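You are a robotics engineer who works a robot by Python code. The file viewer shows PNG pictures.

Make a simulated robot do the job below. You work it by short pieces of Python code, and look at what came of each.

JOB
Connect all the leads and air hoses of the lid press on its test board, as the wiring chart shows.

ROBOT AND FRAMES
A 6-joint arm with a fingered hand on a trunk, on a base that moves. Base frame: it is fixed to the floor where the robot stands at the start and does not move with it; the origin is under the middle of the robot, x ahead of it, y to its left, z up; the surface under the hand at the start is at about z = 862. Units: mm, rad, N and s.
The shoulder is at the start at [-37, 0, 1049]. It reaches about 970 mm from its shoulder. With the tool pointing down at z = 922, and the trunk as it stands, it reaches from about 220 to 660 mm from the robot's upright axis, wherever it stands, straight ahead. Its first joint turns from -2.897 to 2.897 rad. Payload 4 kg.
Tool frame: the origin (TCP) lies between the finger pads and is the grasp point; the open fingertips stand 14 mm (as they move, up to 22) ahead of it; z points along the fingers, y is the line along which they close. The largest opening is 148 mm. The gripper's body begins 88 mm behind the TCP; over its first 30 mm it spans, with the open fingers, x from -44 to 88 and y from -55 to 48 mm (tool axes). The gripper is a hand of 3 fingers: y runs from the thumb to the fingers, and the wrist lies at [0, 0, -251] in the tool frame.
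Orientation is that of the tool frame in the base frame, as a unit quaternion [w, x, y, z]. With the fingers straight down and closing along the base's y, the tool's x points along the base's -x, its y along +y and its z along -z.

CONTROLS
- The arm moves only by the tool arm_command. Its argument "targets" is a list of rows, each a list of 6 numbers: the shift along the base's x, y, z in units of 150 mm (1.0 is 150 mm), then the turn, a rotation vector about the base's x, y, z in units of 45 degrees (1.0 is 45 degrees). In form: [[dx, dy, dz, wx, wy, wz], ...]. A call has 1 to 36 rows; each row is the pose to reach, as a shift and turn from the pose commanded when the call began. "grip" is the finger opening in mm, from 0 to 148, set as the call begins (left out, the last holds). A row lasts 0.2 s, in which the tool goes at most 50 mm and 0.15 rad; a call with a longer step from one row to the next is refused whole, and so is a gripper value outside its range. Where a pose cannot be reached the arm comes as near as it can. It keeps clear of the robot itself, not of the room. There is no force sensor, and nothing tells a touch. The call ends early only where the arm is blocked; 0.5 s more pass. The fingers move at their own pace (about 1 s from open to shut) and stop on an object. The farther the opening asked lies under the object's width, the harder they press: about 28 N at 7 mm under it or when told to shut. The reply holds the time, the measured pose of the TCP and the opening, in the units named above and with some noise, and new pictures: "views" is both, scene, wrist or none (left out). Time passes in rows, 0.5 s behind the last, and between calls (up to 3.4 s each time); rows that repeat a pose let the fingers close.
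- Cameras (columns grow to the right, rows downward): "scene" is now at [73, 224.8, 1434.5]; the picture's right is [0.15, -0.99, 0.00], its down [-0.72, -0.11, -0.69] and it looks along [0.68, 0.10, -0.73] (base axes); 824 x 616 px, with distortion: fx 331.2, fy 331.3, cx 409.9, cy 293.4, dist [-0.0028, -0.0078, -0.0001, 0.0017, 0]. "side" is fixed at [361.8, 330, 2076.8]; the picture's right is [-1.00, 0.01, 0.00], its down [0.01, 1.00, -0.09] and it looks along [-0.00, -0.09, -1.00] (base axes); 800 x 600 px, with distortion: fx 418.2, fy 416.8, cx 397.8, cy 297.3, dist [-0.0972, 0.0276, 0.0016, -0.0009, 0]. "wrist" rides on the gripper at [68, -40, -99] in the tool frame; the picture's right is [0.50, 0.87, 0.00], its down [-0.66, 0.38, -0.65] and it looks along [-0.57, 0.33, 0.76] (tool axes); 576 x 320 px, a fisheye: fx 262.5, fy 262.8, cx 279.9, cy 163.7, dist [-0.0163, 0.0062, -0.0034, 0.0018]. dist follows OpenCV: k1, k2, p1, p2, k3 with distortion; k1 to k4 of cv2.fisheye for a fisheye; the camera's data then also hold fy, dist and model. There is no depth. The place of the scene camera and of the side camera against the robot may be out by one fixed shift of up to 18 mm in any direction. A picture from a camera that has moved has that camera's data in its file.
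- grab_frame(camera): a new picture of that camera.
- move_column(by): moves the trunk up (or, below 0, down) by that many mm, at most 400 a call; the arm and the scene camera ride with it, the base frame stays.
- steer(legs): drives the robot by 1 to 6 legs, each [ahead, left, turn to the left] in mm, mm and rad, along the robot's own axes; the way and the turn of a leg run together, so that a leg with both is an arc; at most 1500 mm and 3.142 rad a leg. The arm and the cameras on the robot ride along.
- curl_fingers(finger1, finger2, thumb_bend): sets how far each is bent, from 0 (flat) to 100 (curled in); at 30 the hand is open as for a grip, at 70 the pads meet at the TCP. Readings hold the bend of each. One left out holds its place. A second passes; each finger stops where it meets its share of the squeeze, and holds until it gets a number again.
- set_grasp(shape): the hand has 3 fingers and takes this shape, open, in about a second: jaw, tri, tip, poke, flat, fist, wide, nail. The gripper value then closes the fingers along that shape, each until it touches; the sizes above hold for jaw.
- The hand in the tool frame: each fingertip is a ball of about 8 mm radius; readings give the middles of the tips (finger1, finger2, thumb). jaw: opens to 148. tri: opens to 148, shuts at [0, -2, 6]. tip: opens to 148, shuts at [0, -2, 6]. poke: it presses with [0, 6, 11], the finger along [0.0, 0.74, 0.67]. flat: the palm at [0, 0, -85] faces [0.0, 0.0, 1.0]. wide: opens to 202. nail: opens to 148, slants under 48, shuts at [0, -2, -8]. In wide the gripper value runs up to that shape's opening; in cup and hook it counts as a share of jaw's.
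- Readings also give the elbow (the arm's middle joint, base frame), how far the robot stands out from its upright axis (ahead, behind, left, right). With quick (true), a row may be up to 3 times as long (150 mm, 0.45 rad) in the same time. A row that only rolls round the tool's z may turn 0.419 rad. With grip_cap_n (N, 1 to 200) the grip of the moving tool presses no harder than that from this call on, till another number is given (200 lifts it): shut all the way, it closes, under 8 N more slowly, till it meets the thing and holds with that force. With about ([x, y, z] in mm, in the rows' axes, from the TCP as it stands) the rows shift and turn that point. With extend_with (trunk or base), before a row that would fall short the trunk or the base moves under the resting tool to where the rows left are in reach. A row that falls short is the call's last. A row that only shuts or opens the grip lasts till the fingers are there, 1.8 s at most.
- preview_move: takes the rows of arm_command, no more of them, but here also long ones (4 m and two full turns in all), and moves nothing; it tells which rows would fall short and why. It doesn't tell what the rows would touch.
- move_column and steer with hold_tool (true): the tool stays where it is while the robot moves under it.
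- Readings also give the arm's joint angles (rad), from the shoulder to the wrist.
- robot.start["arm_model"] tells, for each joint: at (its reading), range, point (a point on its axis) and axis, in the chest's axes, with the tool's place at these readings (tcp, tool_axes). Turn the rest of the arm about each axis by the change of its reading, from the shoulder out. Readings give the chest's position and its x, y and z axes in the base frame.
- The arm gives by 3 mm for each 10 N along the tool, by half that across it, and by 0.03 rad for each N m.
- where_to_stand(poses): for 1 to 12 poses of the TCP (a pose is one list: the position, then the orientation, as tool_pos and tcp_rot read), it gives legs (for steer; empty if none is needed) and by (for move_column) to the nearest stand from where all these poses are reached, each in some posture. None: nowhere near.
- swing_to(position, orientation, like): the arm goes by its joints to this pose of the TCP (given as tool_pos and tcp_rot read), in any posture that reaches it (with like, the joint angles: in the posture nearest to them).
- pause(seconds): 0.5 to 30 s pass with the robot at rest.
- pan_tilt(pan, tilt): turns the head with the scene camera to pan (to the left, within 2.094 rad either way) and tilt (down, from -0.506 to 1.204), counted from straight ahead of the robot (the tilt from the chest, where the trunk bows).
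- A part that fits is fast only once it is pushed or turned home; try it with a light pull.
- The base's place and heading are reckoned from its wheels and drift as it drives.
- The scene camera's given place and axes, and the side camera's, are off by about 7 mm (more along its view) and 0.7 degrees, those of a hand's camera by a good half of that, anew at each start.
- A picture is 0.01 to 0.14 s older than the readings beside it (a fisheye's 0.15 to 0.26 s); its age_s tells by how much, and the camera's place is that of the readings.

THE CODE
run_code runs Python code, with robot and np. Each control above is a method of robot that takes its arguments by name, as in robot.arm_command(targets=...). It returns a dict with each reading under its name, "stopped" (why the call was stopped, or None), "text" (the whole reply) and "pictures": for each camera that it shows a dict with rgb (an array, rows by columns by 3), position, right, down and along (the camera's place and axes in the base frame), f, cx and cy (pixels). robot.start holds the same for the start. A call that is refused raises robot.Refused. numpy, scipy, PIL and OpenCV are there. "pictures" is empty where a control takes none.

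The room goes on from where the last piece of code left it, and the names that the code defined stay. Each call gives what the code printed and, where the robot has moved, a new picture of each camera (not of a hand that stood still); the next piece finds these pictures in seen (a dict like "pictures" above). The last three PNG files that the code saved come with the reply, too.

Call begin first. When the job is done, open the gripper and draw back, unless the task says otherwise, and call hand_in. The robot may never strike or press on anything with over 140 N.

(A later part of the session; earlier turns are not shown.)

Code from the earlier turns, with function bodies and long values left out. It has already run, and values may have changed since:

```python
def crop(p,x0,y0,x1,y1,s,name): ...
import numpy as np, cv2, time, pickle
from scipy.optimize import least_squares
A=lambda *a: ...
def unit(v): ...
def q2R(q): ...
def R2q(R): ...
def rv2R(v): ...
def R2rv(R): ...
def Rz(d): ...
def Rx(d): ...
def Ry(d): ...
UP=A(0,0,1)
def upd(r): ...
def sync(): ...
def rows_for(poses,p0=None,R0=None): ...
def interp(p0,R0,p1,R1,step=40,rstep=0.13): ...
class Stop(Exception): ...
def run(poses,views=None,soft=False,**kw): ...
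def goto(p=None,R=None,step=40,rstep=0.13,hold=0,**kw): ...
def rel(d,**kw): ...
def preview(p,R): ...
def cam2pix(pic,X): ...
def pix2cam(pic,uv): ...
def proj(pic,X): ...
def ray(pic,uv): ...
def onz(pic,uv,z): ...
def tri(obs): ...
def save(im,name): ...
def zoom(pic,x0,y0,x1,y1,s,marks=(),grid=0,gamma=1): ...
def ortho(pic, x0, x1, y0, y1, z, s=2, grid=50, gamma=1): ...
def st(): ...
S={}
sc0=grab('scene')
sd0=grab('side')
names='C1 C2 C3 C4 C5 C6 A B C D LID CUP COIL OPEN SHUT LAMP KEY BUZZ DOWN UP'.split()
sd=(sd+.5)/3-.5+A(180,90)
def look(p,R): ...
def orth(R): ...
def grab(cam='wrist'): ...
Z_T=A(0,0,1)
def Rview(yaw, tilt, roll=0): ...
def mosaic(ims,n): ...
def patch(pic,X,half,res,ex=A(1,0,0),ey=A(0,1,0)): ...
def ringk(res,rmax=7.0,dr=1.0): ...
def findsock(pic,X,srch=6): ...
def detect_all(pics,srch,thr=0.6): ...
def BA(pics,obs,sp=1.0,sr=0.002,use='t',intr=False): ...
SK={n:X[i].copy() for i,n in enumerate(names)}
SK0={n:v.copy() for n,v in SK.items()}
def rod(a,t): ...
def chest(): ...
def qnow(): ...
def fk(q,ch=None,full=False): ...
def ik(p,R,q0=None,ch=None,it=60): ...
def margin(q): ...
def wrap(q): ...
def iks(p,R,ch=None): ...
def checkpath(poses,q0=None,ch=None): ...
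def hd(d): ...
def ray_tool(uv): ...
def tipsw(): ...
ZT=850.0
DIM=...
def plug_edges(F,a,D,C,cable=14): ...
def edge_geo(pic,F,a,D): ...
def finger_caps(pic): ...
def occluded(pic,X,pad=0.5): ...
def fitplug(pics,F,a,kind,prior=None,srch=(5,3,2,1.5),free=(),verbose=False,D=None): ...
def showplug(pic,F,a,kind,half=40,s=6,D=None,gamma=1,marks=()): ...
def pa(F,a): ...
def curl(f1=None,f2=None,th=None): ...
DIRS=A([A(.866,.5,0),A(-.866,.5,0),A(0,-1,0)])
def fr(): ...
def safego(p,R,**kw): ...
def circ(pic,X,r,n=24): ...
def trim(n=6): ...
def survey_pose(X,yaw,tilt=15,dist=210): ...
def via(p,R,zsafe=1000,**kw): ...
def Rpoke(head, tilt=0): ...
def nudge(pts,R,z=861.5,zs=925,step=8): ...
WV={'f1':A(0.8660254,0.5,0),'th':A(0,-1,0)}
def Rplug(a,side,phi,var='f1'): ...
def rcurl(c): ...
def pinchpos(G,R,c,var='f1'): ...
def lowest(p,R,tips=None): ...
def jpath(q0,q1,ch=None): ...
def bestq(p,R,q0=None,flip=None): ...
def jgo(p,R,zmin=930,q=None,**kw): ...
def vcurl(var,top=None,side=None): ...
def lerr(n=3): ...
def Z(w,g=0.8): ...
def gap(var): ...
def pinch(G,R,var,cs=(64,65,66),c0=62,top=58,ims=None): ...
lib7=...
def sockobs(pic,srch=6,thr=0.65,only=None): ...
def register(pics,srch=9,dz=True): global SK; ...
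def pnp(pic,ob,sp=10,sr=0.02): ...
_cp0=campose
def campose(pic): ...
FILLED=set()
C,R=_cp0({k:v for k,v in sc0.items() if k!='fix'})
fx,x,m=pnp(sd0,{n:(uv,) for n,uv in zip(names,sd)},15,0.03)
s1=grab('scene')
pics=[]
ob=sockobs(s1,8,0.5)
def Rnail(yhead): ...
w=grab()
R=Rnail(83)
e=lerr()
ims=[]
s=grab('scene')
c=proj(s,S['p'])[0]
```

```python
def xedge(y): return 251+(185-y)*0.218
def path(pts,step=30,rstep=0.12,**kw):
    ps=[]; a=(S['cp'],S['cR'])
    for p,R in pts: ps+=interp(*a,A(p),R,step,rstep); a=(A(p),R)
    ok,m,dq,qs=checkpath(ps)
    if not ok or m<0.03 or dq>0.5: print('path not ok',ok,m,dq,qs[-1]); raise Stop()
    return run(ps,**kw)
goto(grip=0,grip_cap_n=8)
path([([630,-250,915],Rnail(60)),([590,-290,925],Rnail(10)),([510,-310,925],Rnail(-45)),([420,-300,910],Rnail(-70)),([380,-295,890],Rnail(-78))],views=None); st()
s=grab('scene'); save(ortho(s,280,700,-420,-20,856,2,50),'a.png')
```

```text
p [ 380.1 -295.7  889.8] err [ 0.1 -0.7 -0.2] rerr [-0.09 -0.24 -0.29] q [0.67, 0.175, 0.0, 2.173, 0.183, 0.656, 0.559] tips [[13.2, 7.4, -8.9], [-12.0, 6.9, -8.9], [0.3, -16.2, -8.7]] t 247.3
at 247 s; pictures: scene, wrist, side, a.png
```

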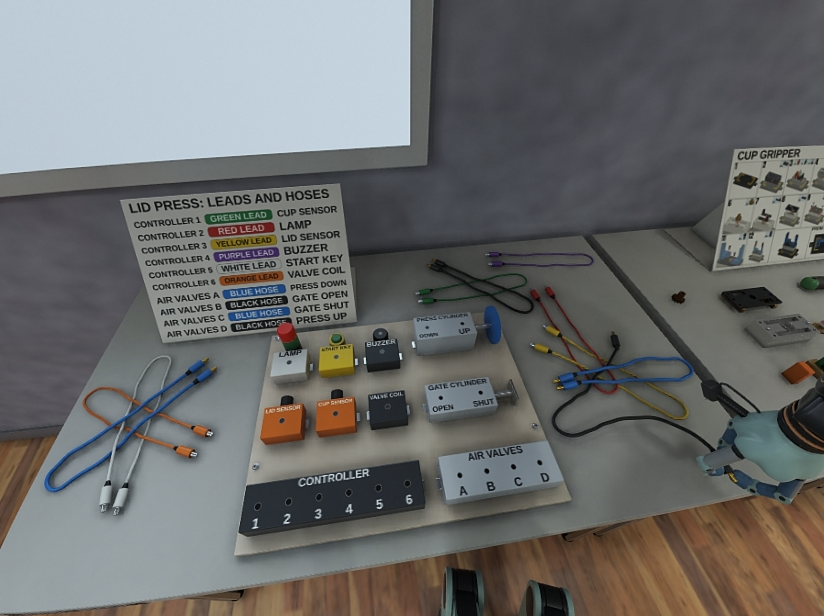

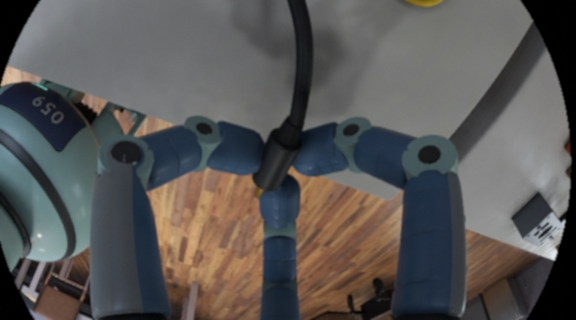

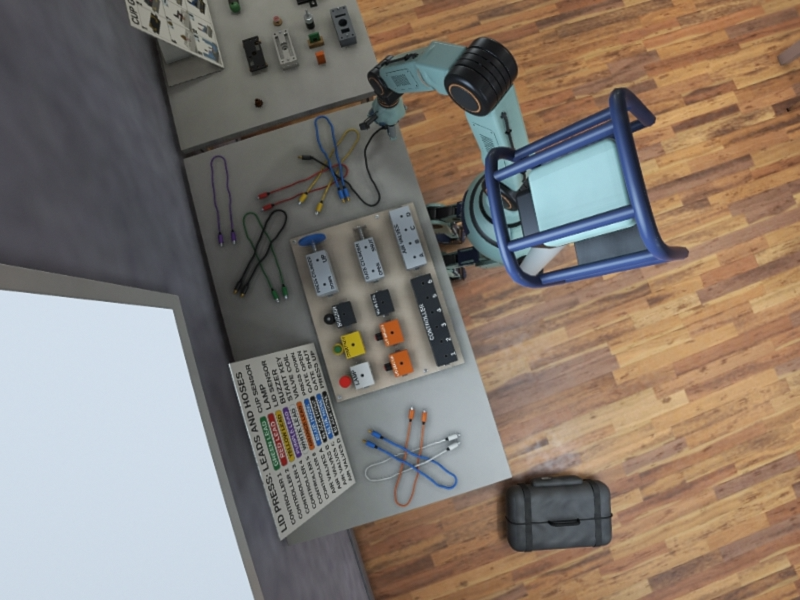

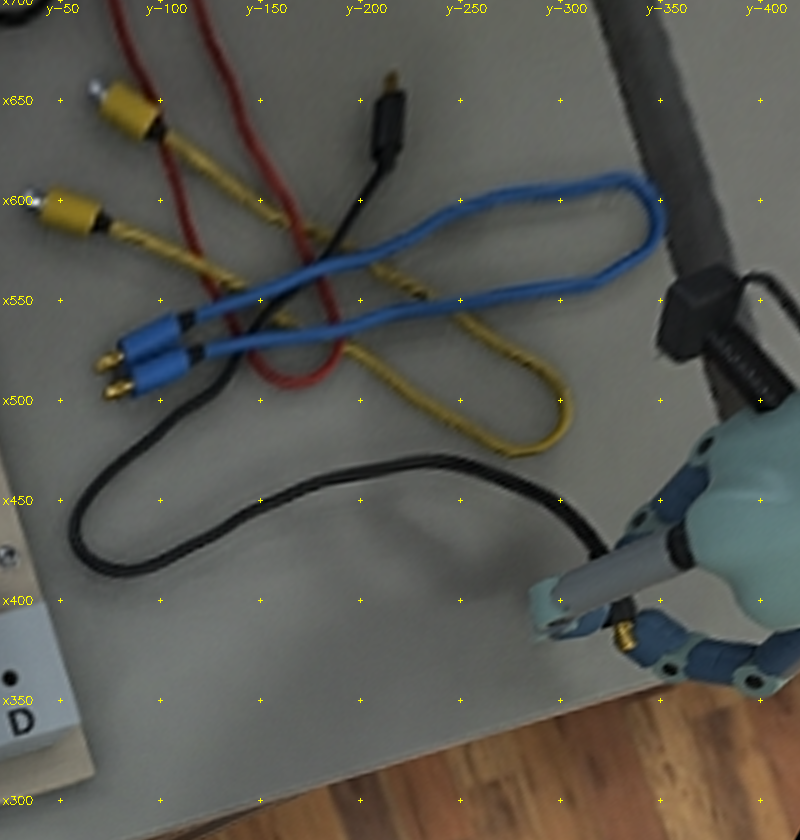

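```python
path([([330,-260,885],Rnail(-60)),([300,-225,875],Rnail(-55)),([303,-222,848],Rnail(-55))],step=15); st()
s=grab('scene'); i1=ortho(s,240,520,-340,-20,853,2,50)
goto(grip=30,hold=4); w=grab(); 
rel([0,0,60],step=15,hold=2)
s=grab('scene'); i2=ortho(s,240,520,-340,-20,853,2,50)
save(np.hstack([i1,i2]),'a.png')
```

```text
p [ 303.  -221.2  849.6] err [0.  0.8 1.6] rerr [ 0.36 -0.01 -0.09] q [0.62, 0.075, 0.0, 2.522, 0.272, 0.412, 0.099] tips [[13.0, 5.6, -9.0], [-12.0, 6.9, -8.9], [-0.1, -17.2, -9.0]] t 250.1
at 253 s; pictures: scene, wrist, side, a.png
```

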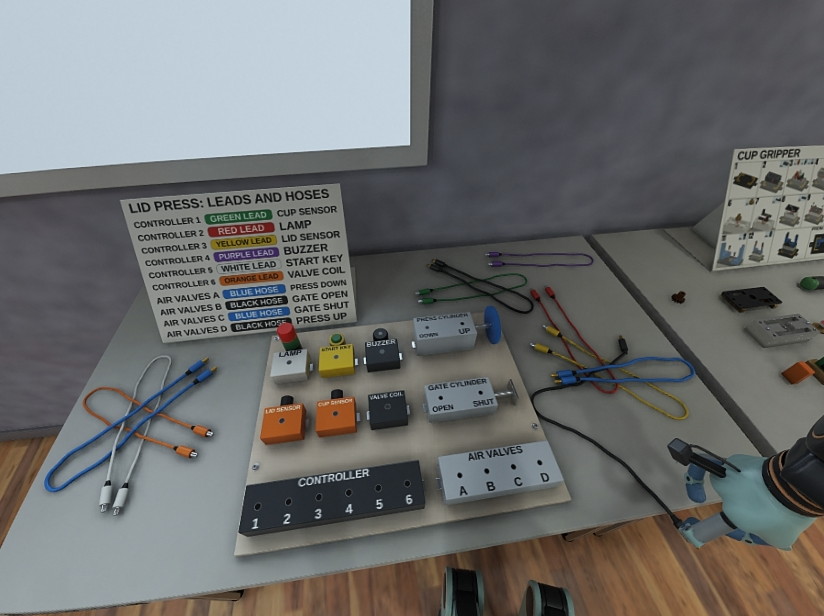

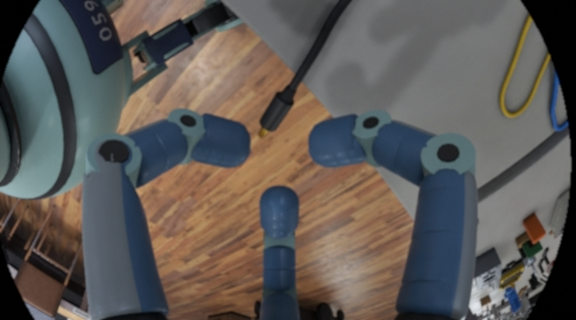

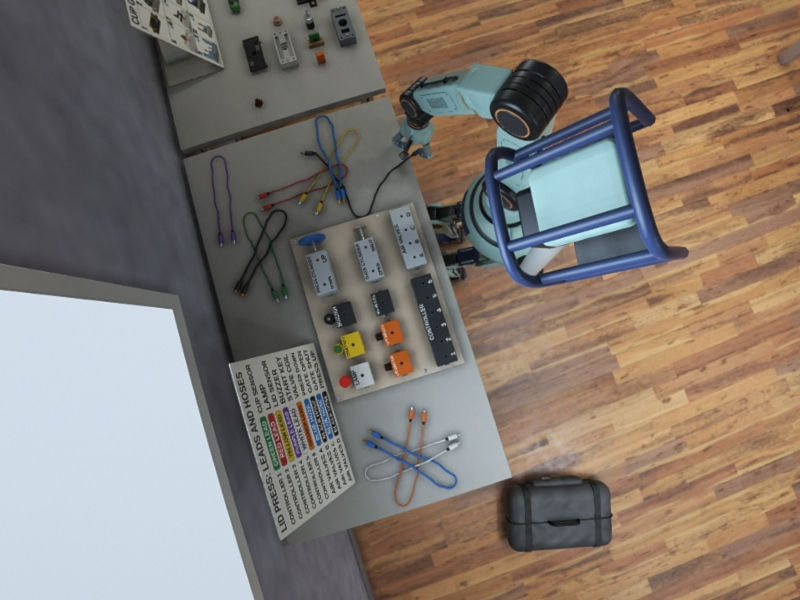

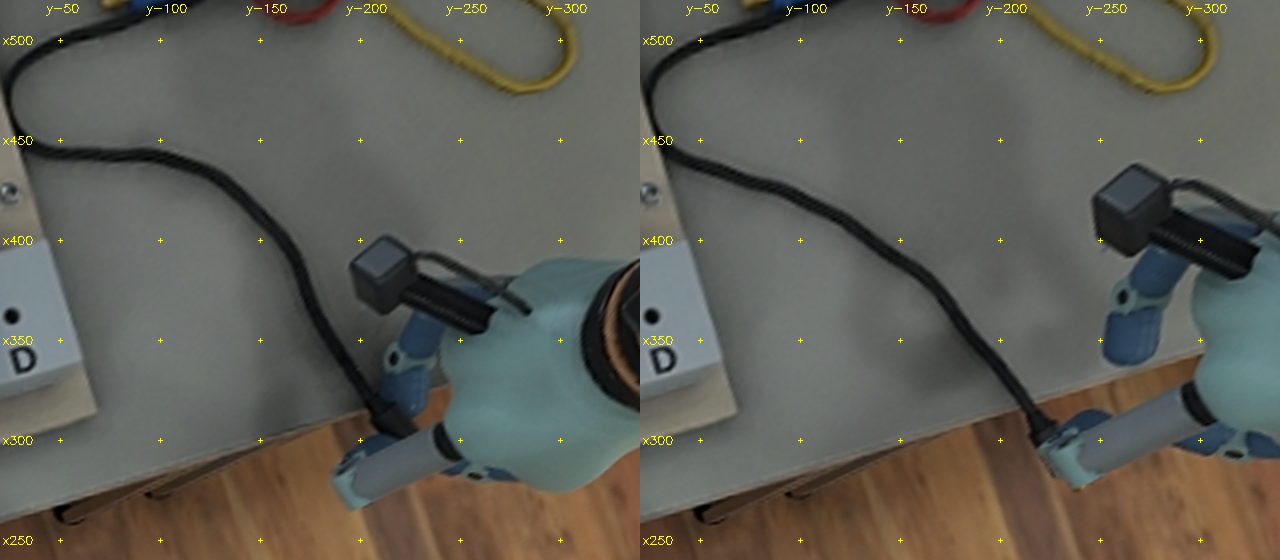

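```python
wa=grab()
rel([60,-40,110]); upd(robot.set_grasp(shape='jaw'))
sa=grab('scene')
X0=A(298,-228,855)
c=proj(sa,X0)[0]; c2=proj(wa,X0)[0]
save(np.hstack([zoom(wa,int(c2[0])-40,int(c2[1])-40,int(c2[0])+40,int(c2[1])+40,7,grid=10,gamma=.7),zoom(sa,int(c[0])-20,int(c[1])-20,int(c[0])+20,int(c[1])+20,14,grid=5,gamma=.7)]),'a.png')
for var in ('f1','th'): print(var,iks(X0,Rplug(hd(-143),UP,35,var)))
```

```text
f1 [array([ 0.11,  0.49,  2.17, -0.64,  1.18, -2.33]), array([ 0.11,  0.49,  2.17,  2.5 , -1.18,  0.81])]
th [array([ 0.11,  0.49,  2.17, -0.64,  1.18, -0.24]), array([ 0.11,  0.49,  2.17,  2.5 , -1.18,  2.91])]
at 256 s; pictures: scene, wrist, side, a.png
```

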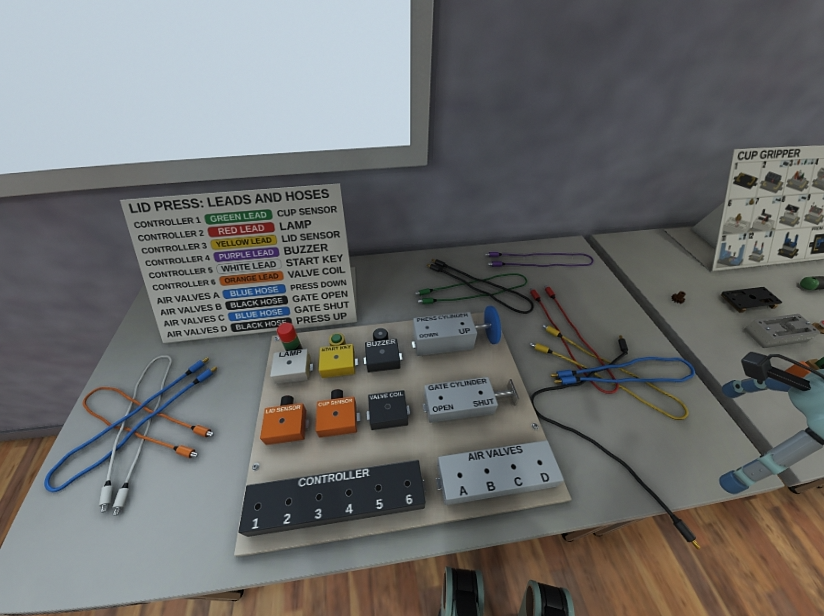

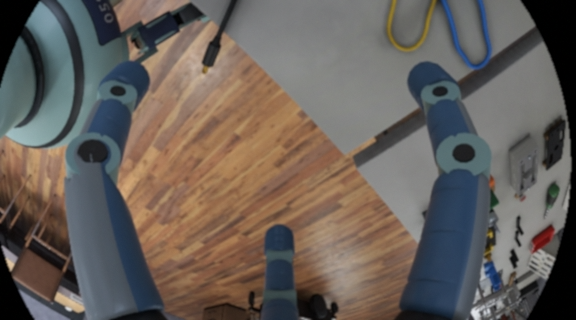

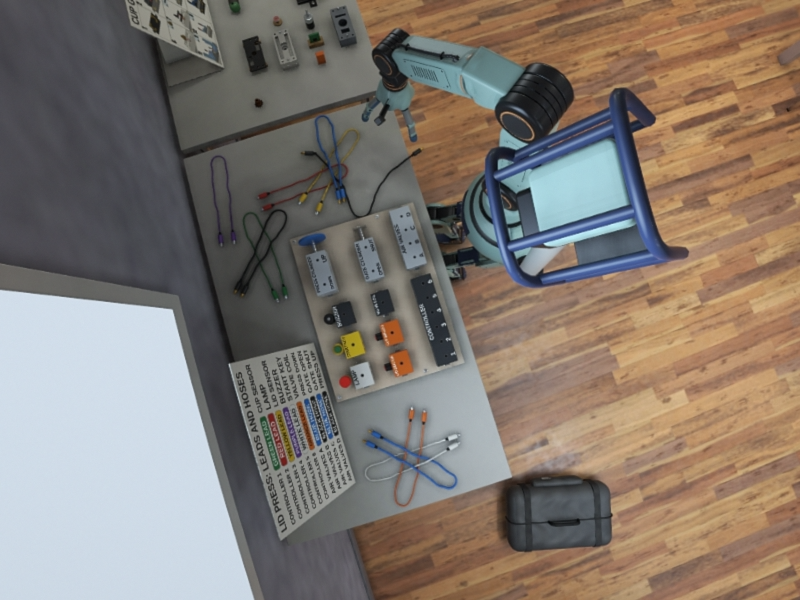

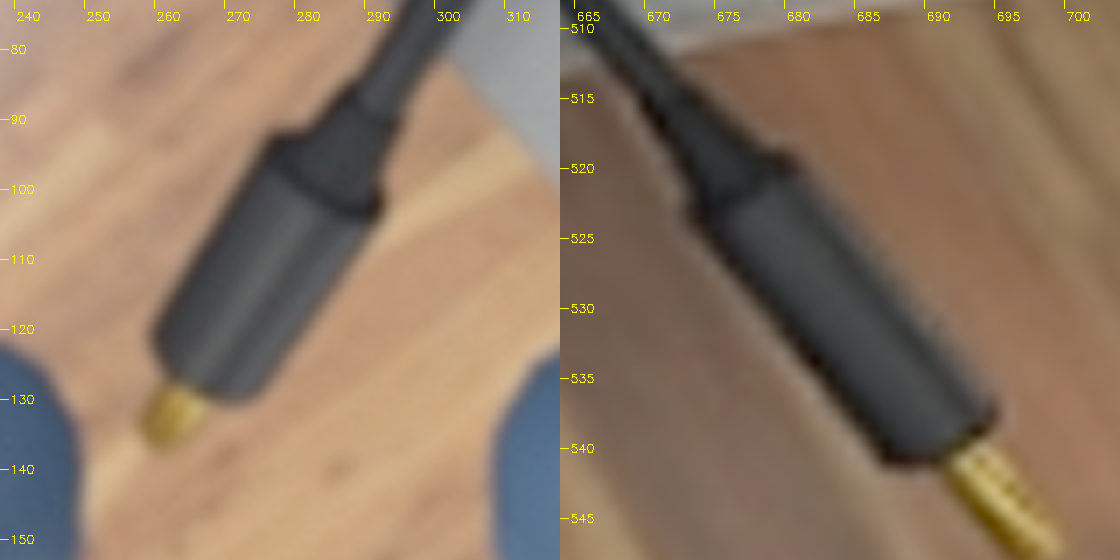

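```python
T1,e1=tri([(wa,(261,134)),(sa,(698,546.5))]); B1,e2=tri([(wa,(284.3,97.5)),(sa,(677,521.3))]); print(T1,e1,B1,e2,np.linalg.norm(T1-B1))
sa['tips']=None
a=unit(T1-B1); F,a,D=fitplug([wa,sa],B1+25*a,a,'hose',verbose=True,srch=(2,1.5,1.5),free=('rb','lb','lp','rp')); print(pa(F,a))
save(np.hstack([showplug(wa,F,a,'hose',D=D,gamma=0.7),showplug(sa,F,a,'hose',D=D,gamma=0.7,half=24,s=10)]),'a.png')
print(onz(sa,A([(665,513),(693,508.5)]),850),onz(wa,A([(302,81),(318,102)]),850))
```

```text
[ 277.99 -241.36  849.68] [0.84 0.84] [ 305.9  -219.22  855.12] [0.62 0.62] 36.043013098662186
cost 25.8 n 115 {'rb': np.float64(6.47), 'lb': np.float64(24.17), 'lp': np.float64(12.09), 'rp': np.float64(2.78)}
F [ 286.86 -233.88  852.08] heading -143.5 pitch -4.5
[[ 315.98 -208.86  850.  ]
 [ 328.18 -254.26  850.  ]] [[ 320.28 -214.81  850.  ]
 [ 324.26 -232.98  850.  ]]
at 256 s; pictures: a.png
```

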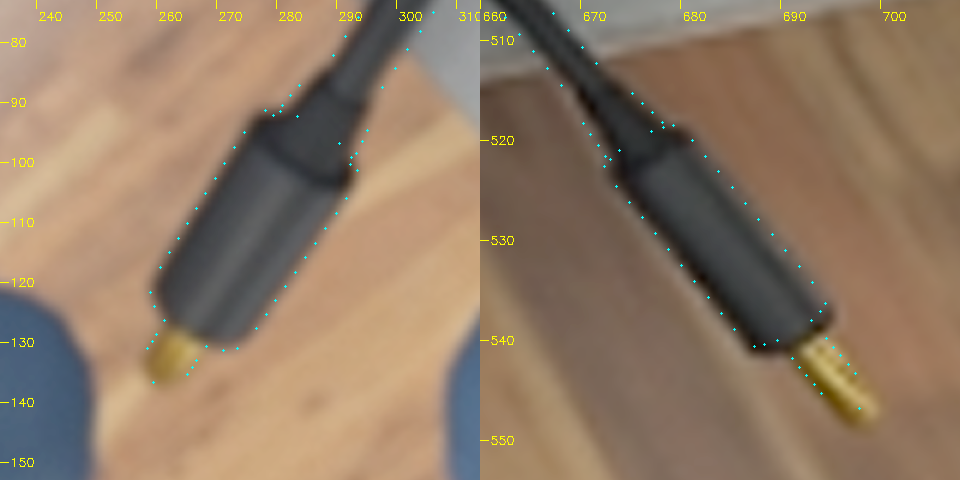

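```python
lib8=r'''
E1=hd(16.8); E2=hd(106.8)
DIM['hose'].update(rb=6.5,lb=24,lp=12,rp=2.7)
def handpts(rs):
    P=[];Rr=[]
    for r,d in zip(rs,DIRS):
        f=(r-17)/65; js=[d*r+6*Z_T,d*(r+13.5-18*f)+Z_T*(-10-5*f),d*(46+20*f)+Z_T*(-39-8*f),d*38-Z_T*90]; rad=[9.3,10,11,11]
        for k in range(3):
            for s in np.linspace(0,1,6): P.append(js[k]+(js[k+1]-js[k])*s); Rr.append(rad[k]+(rad[k+1]-rad[k])*s)
    for d in DIRS: P.append(d*33-Z_T*104); Rr.append(18)
    P+= [A(0,0,-115),A(0,0,-170),A(0,0,-200),A(0,0,-251),A(73,-43,-103)]; Rr+=[38,42,55,62,22]
    return A(P),A(Rr)
def edge_e1(): return (A(317,-211,0)+(SK['D']-SK0['D']))@E1
def clear_table(p,R,rs,e0=None):
    P,Rr=handpts(rs); X=p+P@R.T; u=(edge_e1() if e0 is None else e0)-X@E1; h=X[:,2]-ZT
    d=np.where((u<0)&(h<0),np.maximum(u,h),np.hypot(np.maximum(u,0),np.maximum(h,0)))-Rr
    return d.min()
'''
open('lib8.py','w').write(lib8); exec(lib8)
Fk,ak=F.copy(),a.copy()
print('overhang of centre',edge_e1()-(F-12*a)@E1)
for out in (0,15,25):
  for head in (-143.5,-153,-163):
    print(out,head,[ (pit,round(clear_table(F+(out-13)*a-Rplug(hd(head),UP,pit,'th')@(6*Z_T),Rplug(hd(head),UP,pit,'th'),[19,19,19]),1)) for pit in (25,30,35,40,45,50,55)])
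```

```text
overhang of centre 23.822712262101078
0 -143.5 [(25, np.float64(-14.5)), (30, np.float64(-13.0)), (35, np.float64(-11.4)), (40, np.float64(-9.7)), (45, np.float64(-9.2)), (50, np.float64(-7.8)), (55, np.float64(-6.4))]
0 -153 [(25, np.float64(-13.6)), (30, np.float64(-12.7)), (35, np.float64(-10.7)), (40, np.float64(-9.7)), (45, np.float64(-8.0)), (50, np.float64(-6.5)), (55, np.float64(-5.5))]
0 -163 [(25, np.float64(-13.6)), (30, np.float64(-11.2)), (35, np.float64(-9.6)), (40, np.float64(-8.7)), (45, np.float64(-6.8)), (50, np.float64(-5.0)), (55, np.float64(-3.6))]
15 -143.5 [(25, np.float64(-13.9)), (30, np.float64(-11.0)), (35, np.float64(-9.7)), (40, np.float64(-7.5)), (45, np.float64(-5.0)), (50, np.float64(-2.6)), (55, np.float64(-1.1))]
15 -153 [(25, np.float64(-12.9)), (30, np.float64(-11.0)), (35, np.float64(-8.0)), (40, np.float64(-5.4)), (45, np.float64(-3.6)), (50, np.float64(-1.4)), (55, np.float64(1.0))]
15 -163 [(25, np.float64(-12.8)), (30, np.float64(-9.5)), (35, np.float64(-6.4)), (40, np.float64(-4.1)), (45, np.float64(-1.3)), (50, np.float64(1.5)), (55, np.float64(3.9))]
25 -143.5 [(25, np.float64(-12.9)), (30, np.float64(-10.3)), (35, np.float64(-6.9)), (40, np.float64(-4.5)), (45, np.float64(-1.9)), (50, np.float64(1.0)), (55, np.float64(3.9))]
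25 -153 [(25, np.float64(-12.8)), (30, np.float64(-9.1)), (35, np.float64(-6.6)), (40, np.float64(-3.2)), (45, np.float64(0.2)), (50, np.float64(3.1)), (55, np.float64(5.8))]
25 -163 [(25, np.float64(-11.9)), (30, np.float64(-8.5)), (35, np.float64(-4.8)), (40, np.float64(-0.9)), (45, np.float64(2.6)), (50, np.float64(5.9)), (55, np.float64(9.2))]
at 256 s; pictures: none, as the robot has not moved
```

```python
lib9=r'''
def column(by):
    upd(robot.move_column(by=by,hold_tool=True)); sync(); print(S['r']['chest position'],S['r']['trunk travel left (down, up)'])
def nailpick(c,head,zt=850.5,cap=6,op=26,flip=False,ims=None,hover=True):
    # c: middle of the barrel (x,y); the cable leaves on finger1's side (flip: on finger2's side)
    yh=head+(-90 if flip else 90); R=Rnail(yh); c=A(c[0],c[1],0)+4.5*hd(yh)
    safego(c+A(0,0,zt+45),R,grip=op,hold=3); e=lerr(); c=c-e
    goto(c+A(0,0,zt+14),step=15); goto(c+A(0,0,zt),step=5,hold=1); print('e',e,'down',S['p']-S['cp']-e); fr()
    if ims is not None: ims.append(Z(grab()))
    goto(grip=0,grip_cap_n=cap,hold=5); print('width',S['r']['grip_width']); fr()
    if ims is not None: ims.append(Z(grab()))
'''
open('lib9.py','w').write(lib9); exec(lib9)
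column(-100)
upd(robot.set_grasp(shape='nail')); goto(grip=26,hold=4)
ims=[]; cen=Fk-12*ak
print(iks(A(250,-255,850),Rnail(-60)))
nailpick(cen,-143.5,zt=845.5,ims=ims)
rel([0,0,6]); path([(S['cp']+A(-50,-25,0),Rnail(-62))],step=10); rel([0,0,-14],step=5); ims.append(Z(grab()))
goto(grip=34,hold=4); ims.append(Z(grab())); rel([0,0,60],step=15,hold=2); wa=grab()
save(mosaic(ims,4),'a.png')
```

```text
[38.4, -60.7, 957.3] [-99.0, 218.0]
[array([ 0.93, -0.23,  2.48,  0.25,  0.78, -0.05]), array([ 0.93, -0.23,  2.48, -2.89, -0.78,  3.09])]
e [ 0.58  1.55 -0.2 ] down [ 1.94 -0.91  1.4 ]
r [19.61 20.92 20.9 ] z [-9.7 -8.1 -8.6] bend [70.0, 69.0, 56.0] world z [856.81 854.95 855.32]
width 17.3
r [15.37 13.78 16.9 ] z [-10.1  -9.8  -7.8] bend [72.0, 72.0, 58.0] world z [856.38 856.04 853.88]
short: err 29.5 mm 0.007 rad
clock: 275.2
tool_pos: [248.9, -256.6, 868.2]
tcp_rot: [0.003, 0.97, 0.241, -0.001]
grip_width: 33.1
shape: nail
bend: [66.0, 66.0, 54.0]
fingertips: [[21.0, 12.6, -7.9], [-20.9, 12.1, -7.6], [-0.2, -24.8, -7.9]]
joint angles: [0.939, -0.278, 0.0, 2.457, 0.23, 0.841, 0.0]
elbow: [108.5, -8.3, 1318.0]
out of reach, approached as far as the arm can: row 3 (row 3: the arm would meet the robot's body; short by 14.0 mm and 0.0 rad)
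joints allow a turn about the tool's z of: [2.967, -2.967]
trunk travel left (down, up): [-99.0, 218.0]
robot x, y, heading: [98.8, -61.8, -0.005]
stands out: [260.0, 317.0, 333.0, 264.0]
chest position: [38.4, -60.7, 957.3]
chest axes: [[0.9765, -0.001, -0.2154], [0.001, 1.0, 0.0], [0.2154, -0.0002, 0.9765]]
head pan, tilt: [0.152, 0.813]
Traceback (most recent call last):
  File "code42", line 21, in <module>
    goto(grip=34,hold=4); ims.append(Z(grab())); rel([0,0,60],step=15,hold=2); wa=grab()
                                                 ~~~^^^^^^^^^^^^^^^^^^^^^^^^^
Stop
at 275 s; pictures: scene, wrist, side
```

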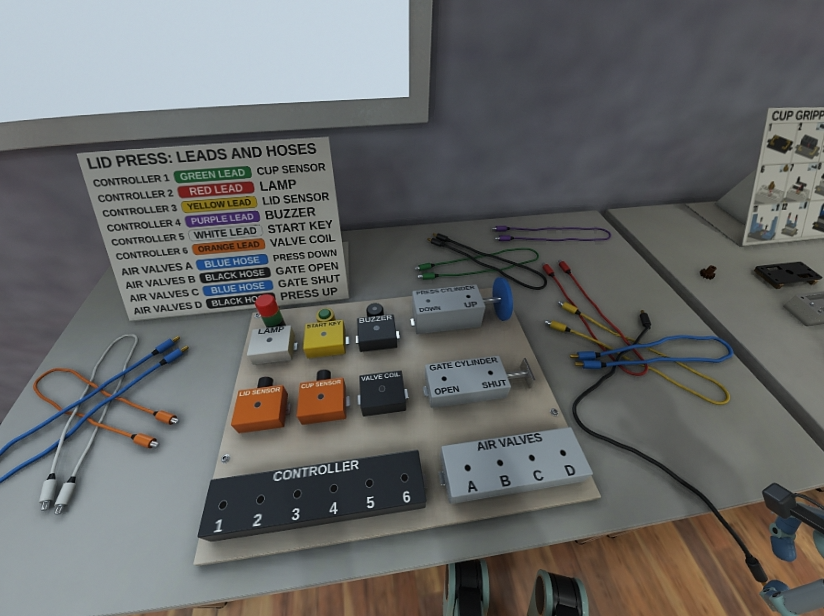

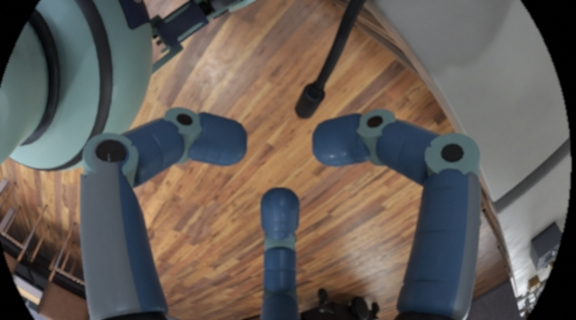

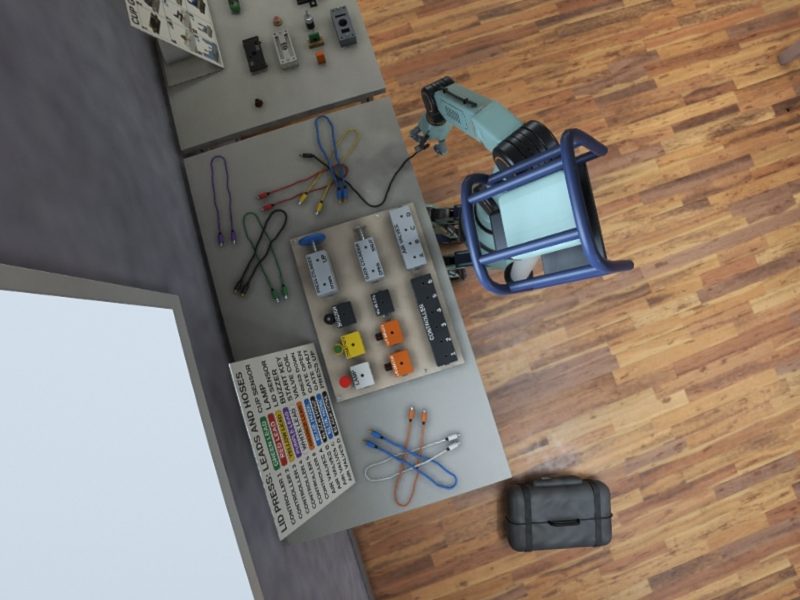

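```python
wa=grab()
rel([30,-25,30],step=15); rel([60,-20,80]); upd(robot.set_grasp(shape='jaw'))
sa=grab('scene'); sa['tips']=None
X0,e=tri([(wa,(310,100)),(sa,(755,568))]); print(X0,e)
def pair(wa,sa,X0,g=.7):
    c=proj(sa,X0)[0]; c2=proj(wa,X0)[0]
    return np.hstack([zoom(wa,int(c2[0])-40,int(c2[1])-40,int(c2[0])+40,int(c2[1])+40,7,grid=10,gamma=g),zoom(sa,int(c[0])-28,int(c[1])-28,int(c[0])+28,int(c[1])+28,10,grid=10,gamma=g)])
save(pair(wa,sa,X0),'a.png')
```

```text
[ 267.09 -263.45  815.53] [0.53 0.53]
at 278 s; pictures: scene, wrist, side, a.png
```

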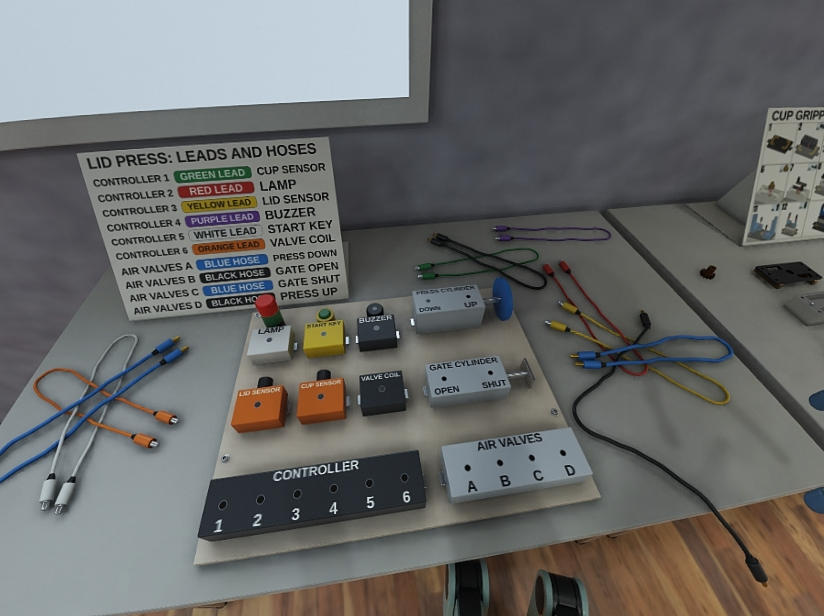

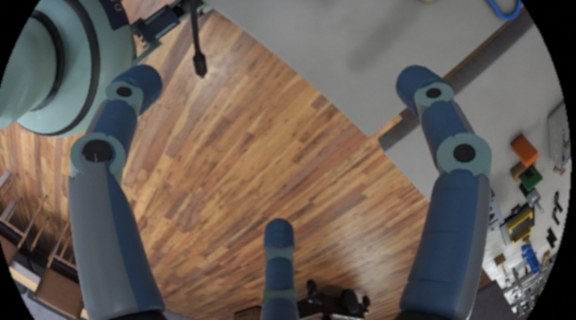

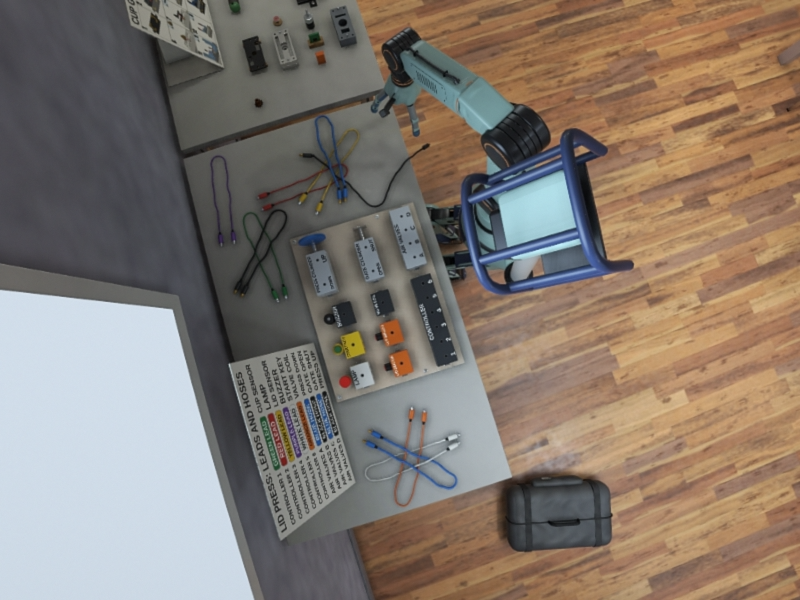

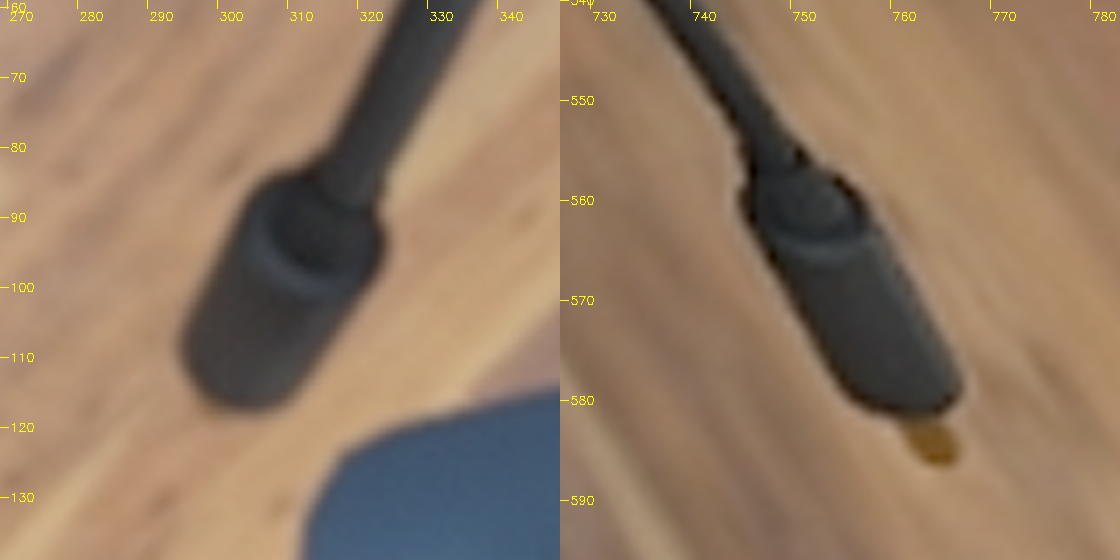

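```python
def plug2(wa,sa,fw,fs,bw,bs,kind,show=True):
    F1,e1=tri([(wa,fw),(sa,fs)]); B1,e2=tri([(wa,bw),(sa,bs)]); print(F1,e1,B1,e2,np.linalg.norm(F1-B1))
    a=unit(F1-B1); F,a,D=fitplug([wa,sa],(F1+B1)/2+DIM[kind]['lb']/2*a,a,kind,verbose=True,srch=(2,1.5,1.5)); print(pa(F,a))
    if show: save(np.hstack([showplug(wa,F,a,kind,gamma=0.7),showplug(sa,F,a,kind,gamma=0.7,half=24,s=10)]),'a.png')
    return F,a
F,a=plug2(wa,sa,(303.5,109),(761,577),(314,92),(751.5,561.5),'hose')
head=np.degrees(np.arctan2(a[1],a[0])); print('overhang',edge_e1()-(F-12*a)@E1)
for var in ('th','f1'):
  for pit in (45,50,55,60,65,70):
    R=Rplug(hd(head),UP,pit,var); p=F-14*a-R@(6*Z_T); print(var,pit,round(clear_table(p,R,[24]*3),1),round(clear_table(p,R,[15]*3),1),iks(p,R)[0])
```

```text
[ 259.12 -269.95  810.88] [0.14 0.14] [ 272.63 -256.86  821.97] [0.36 0.36] 21.84218604658017
cost 17.9 n 98 {}
F [ 258.49 -272.14  807.67] heading -134.4 pitch -32.8
overhang 64.4660935866523
th 45 -16.2 -14.6 [ 0.23  0.11  2.39 -0.72  1.03 -0.46]
th 50 -14.2 -12.0 [ 0.28  0.06  2.4  -0.68  0.96 -0.54]
th 55 -11.9 -9.7 [ 0.34  0.01  2.42 -0.63  0.9  -0.64]
th 60 -8.3 -6.7 [ 0.4  -0.04  2.44 -0.56  0.83 -0.76]
th 65 -4.2 -2.0 [ 0.47 -0.07  2.45 -0.47  0.77 -0.89]
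th 70 -1.7 1.0 [ 0.54 -0.1   2.46 -0.35  0.72 -1.06]
f1 45 -16.2 -14.6 [ 0.23  0.11  2.39 -0.72  1.03 -2.56]
f1 50 -14.2 -12.0 [ 0.28  0.06  2.4  -0.68  0.96 -2.64]
f1 55 -11.9 -9.7 [ 0.34  0.01  2.42 -0.63  0.9  -2.74]
f1 60 -8.3 -6.7 [ 0.4  -0.04  2.44 -0.56  0.83 -2.85]
f1 65 -4.2 -2.0 [ 0.47 -0.07  2.45 -0.47  0.77 -2.99]
f1 70 -1.7 1.0 [ 0.54 -0.1   2.46 -0.35  0.72  3.13]
at 278 s; pictures: a.png
```

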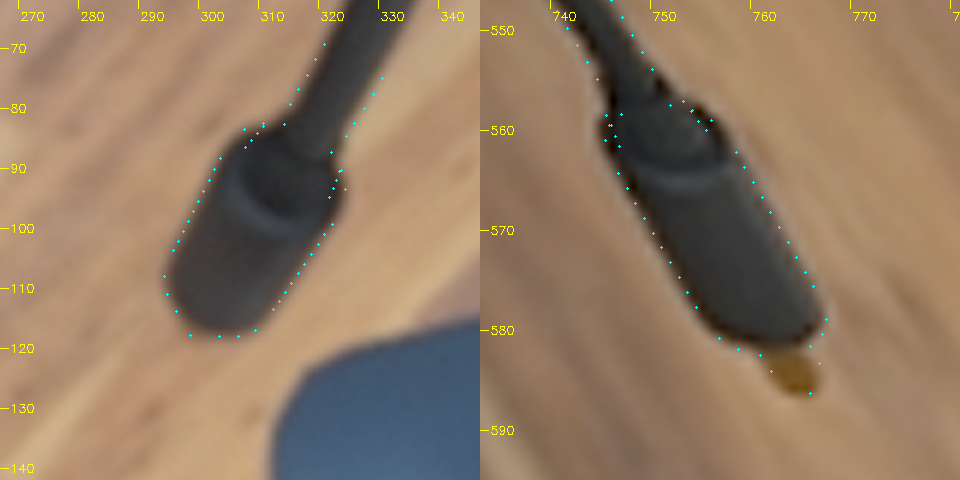

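```python
lib10=r'''
def cable_clear(p,R,rs,F,a,lb):
    P,Rr=handpts(rs); X=p+P@R.T; Cb=A([F-(lb+s)*a for s in range(5,75,5)])
    return (np.linalg.norm(X[:,None]-Cb[None],axis=2)-Rr[:,None]).min()-3
def plan_centric(F,a,kind,s=14,ro=24,cl=2.5,vars=('th','f1'),n=6,clear=None):
    out=[]; head=np.degrees(np.arctan2(a[1],a[0])); clear=clear or clear_table
    for var in vars:
        c=[]
        for dh in range(-50,51,10):
            for pit in range(25,91,5):
                for ro_ in (-30,-20,-10,0,10,20,30):
                    R=Rplug(hd(head+dh),UP,pit,var)@Rz(ro_); ang=np.degrees(np.arccos(R[:,2]@a))
                    if ang>50: continue
                    p=F-s*a-R@(6*Z_T); k=min(clear(p,R,[ro]*3),clear(p,R,[14]*3))
                    if k<cl: continue
                    kc=cable_clear(p,R,[15]*3,F,a,DIM[kind]['lb'])
                    if kc<0 and ang>12: continue
                    c.append((ang+0.03*abs(ro_)-0.1*min(k,8),ang,k,kc,var,head+dh,pit,ro_,p,R))
        c.sort(key=lambda x:x[0]); m=0
        for x in c[:60]:
            qs=[q for q in iks(x[8],x[9]) if margin(q)>0.06 and q[1]>-0.22]
            if qs:
                out.append(x+(qs[0],)); m+=1
                if m>=n//len(vars): break
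    for i,x in enumerate(out): print(i,'ang %.0f clear %.1f cable %.1f %s head %.0f pitch %d roll %d'%x[1:8],x[10])
    return out
'''
open('lib10.py','w').write(lib10); exec(lib10)
pl=plan_centric(F,a,'hose')
```

```text
0 ang 27 clear 2.7 cable 4.3 th head -134 pitch 60 roll 20 [ 0.4  -0.04  2.44 -0.56  0.83 -0.41]
1 ang 27 clear 5.1 cable 3.6 th head -134 pitch 60 roll 30 [ 0.4  -0.04  2.44 -0.56  0.83 -0.23]
2 ang 28 clear 3.3 cable 2.0 th head -144 pitch 60 roll 20 [ 0.43  0.01  2.38 -0.47  0.89 -0.35]
3 ang 27 clear 2.7 cable 4.3 f1 head -134 pitch 60 roll 20 [ 0.4  -0.04  2.44 -0.56  0.83 -2.5 ]
4 ang 27 clear 5.1 cable 3.6 f1 head -134 pitch 60 roll 30 [ 0.4  -0.04  2.44 -0.56  0.83 -2.33]
5 ang 28 clear 3.3 cable 2.0 f1 head -144 pitch 60 roll 20 [ 0.43  0.01  2.38 -0.47  0.89 -2.44]
at 278 s; pictures: none, as the robot has not moved
```

```python
x=pl[1]; pg,Rg,var=x[8],x[9],x[4]
Wd=Rg@WV[var]; print(Wd,Rg[:,2])
goto(grip=32,grip_cap_n=5,hold=5); fr()
pre=pg+25*Wd-15*Rg[:,2]
print([round(clear_table(pg+(pre-pg)*t,Rg,[24]*3),1) for t in (0,.3,.6,1)])
jgo(pre+A(10,0,90),Rg,zmin=880); safego(pre,Rg,step=20,hold=1); e=lerr(); print(e)
w=grab(); s=grab('scene')
F2,a2,_=fitplug([w,s],F,a,'hose',verbose=True,srch=(4,3,2,1.5)); print(pa(F2,a2))
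save(np.hstack([showplug(w,F2,a2,'hose',gamma=0.7,half=60,s=4),showplug(s,F2,a2,'hose',gamma=0.7,half=48,s=5)]),'a.png')
```

```text
[-0.88 -0.19  0.43] [-0.35 -0.36 -0.87]
r [22.13 23.53 24.2 ] z [6.  6.6 5.2] bend [62.0, 62.0, 61.0] world z [971.45 971.07 972.18]
[np.float64(5.1), np.float64(12.0), np.float64(18.9), np.float64(28.3)]
[ 0.58 -1.15 -1.15]
cost 15.7 n 54 {}
F [ 258.63 -278.2   798.73] heading -148.0 pitch -25.7
at 288 s; pictures: scene, wrist, side, a.png
```

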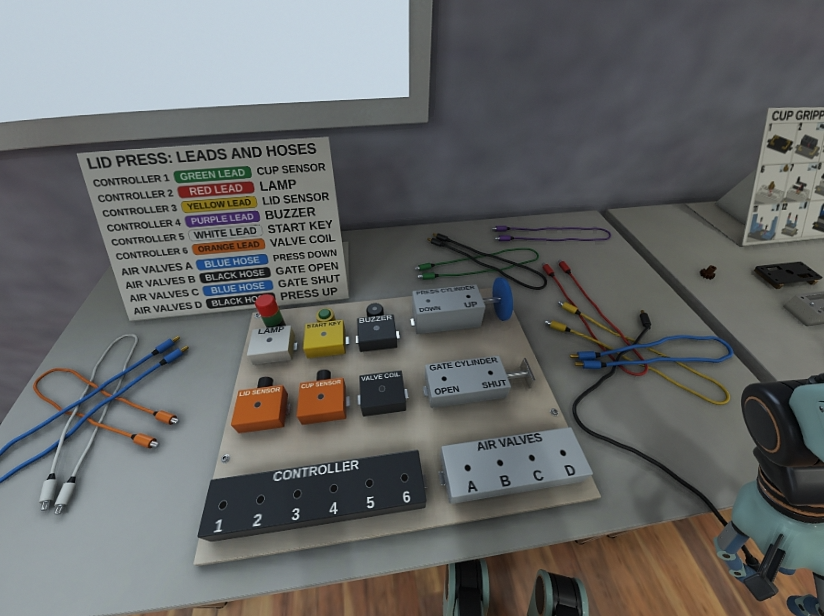

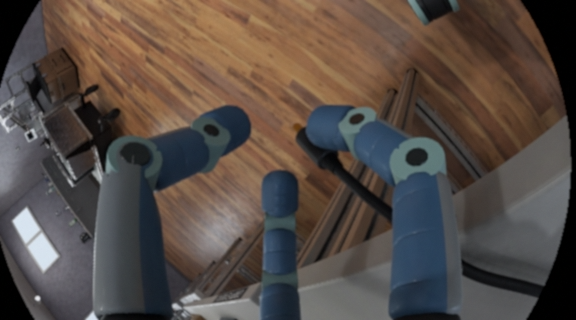

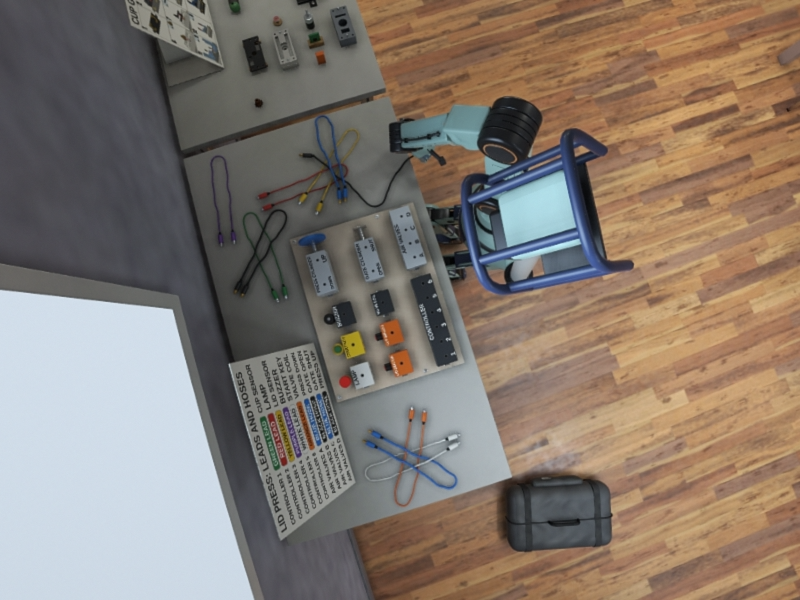

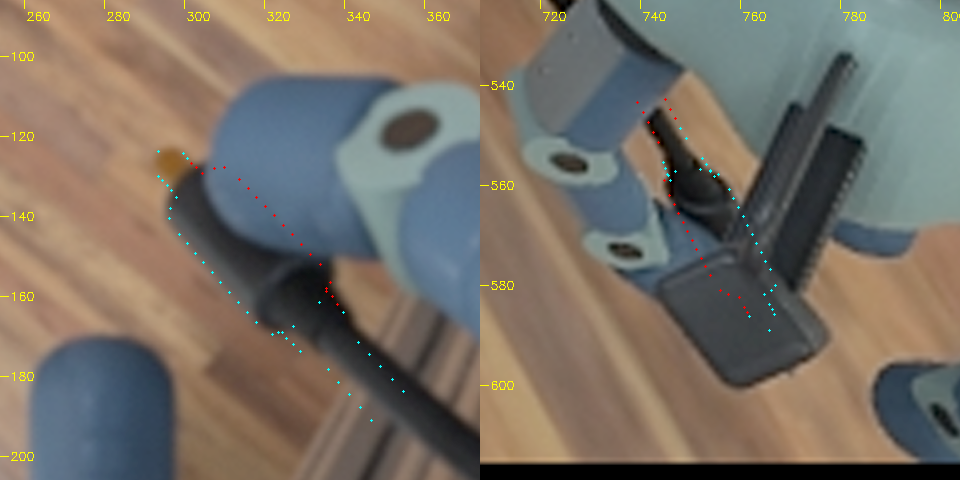

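```python
ims=[]
goto(pg-e,step=6,hold=2); st(); ims.append(Z(grab()))
goto(grip=0,grip_cap_n=5,hold=6); fr(); print(S['r']['grip_width']); ims.append(Z(grab()))
goto(grip=0,grip_cap_n=15,hold=4); fr(); print(S['r']['grip_width']); ims.append(Z(grab()))
save(mosaic(ims,3),'a.png')
```

```text
p [ 268.  -260.8  822.6] err [-0.24 -0.37  1.01] rerr [ 0.12 -0.    0.01] q [0.398, -0.042, 0.0, 2.435, -0.548, 0.836, -0.239] tips [[20.3, 12.2, 5.8], [-20.3, 11.9, 6.6], [-0.3, -24.2, 5.2]] t 289.4
r [14.46 13.36 13.4 ] z [5.4 5.4 6.6] bend [67.0, 67.0, 67.0] world z [811.82 817.93 822.92]
10.8
r [13.59 11.14 11.4 ] z [4.8 6.3 5. ] bend [67.0, 68.0, 67.0] world z [813.   817.38 823.3 ]
10.8
at 293 s; pictures: scene, wrist, side, a.png
```

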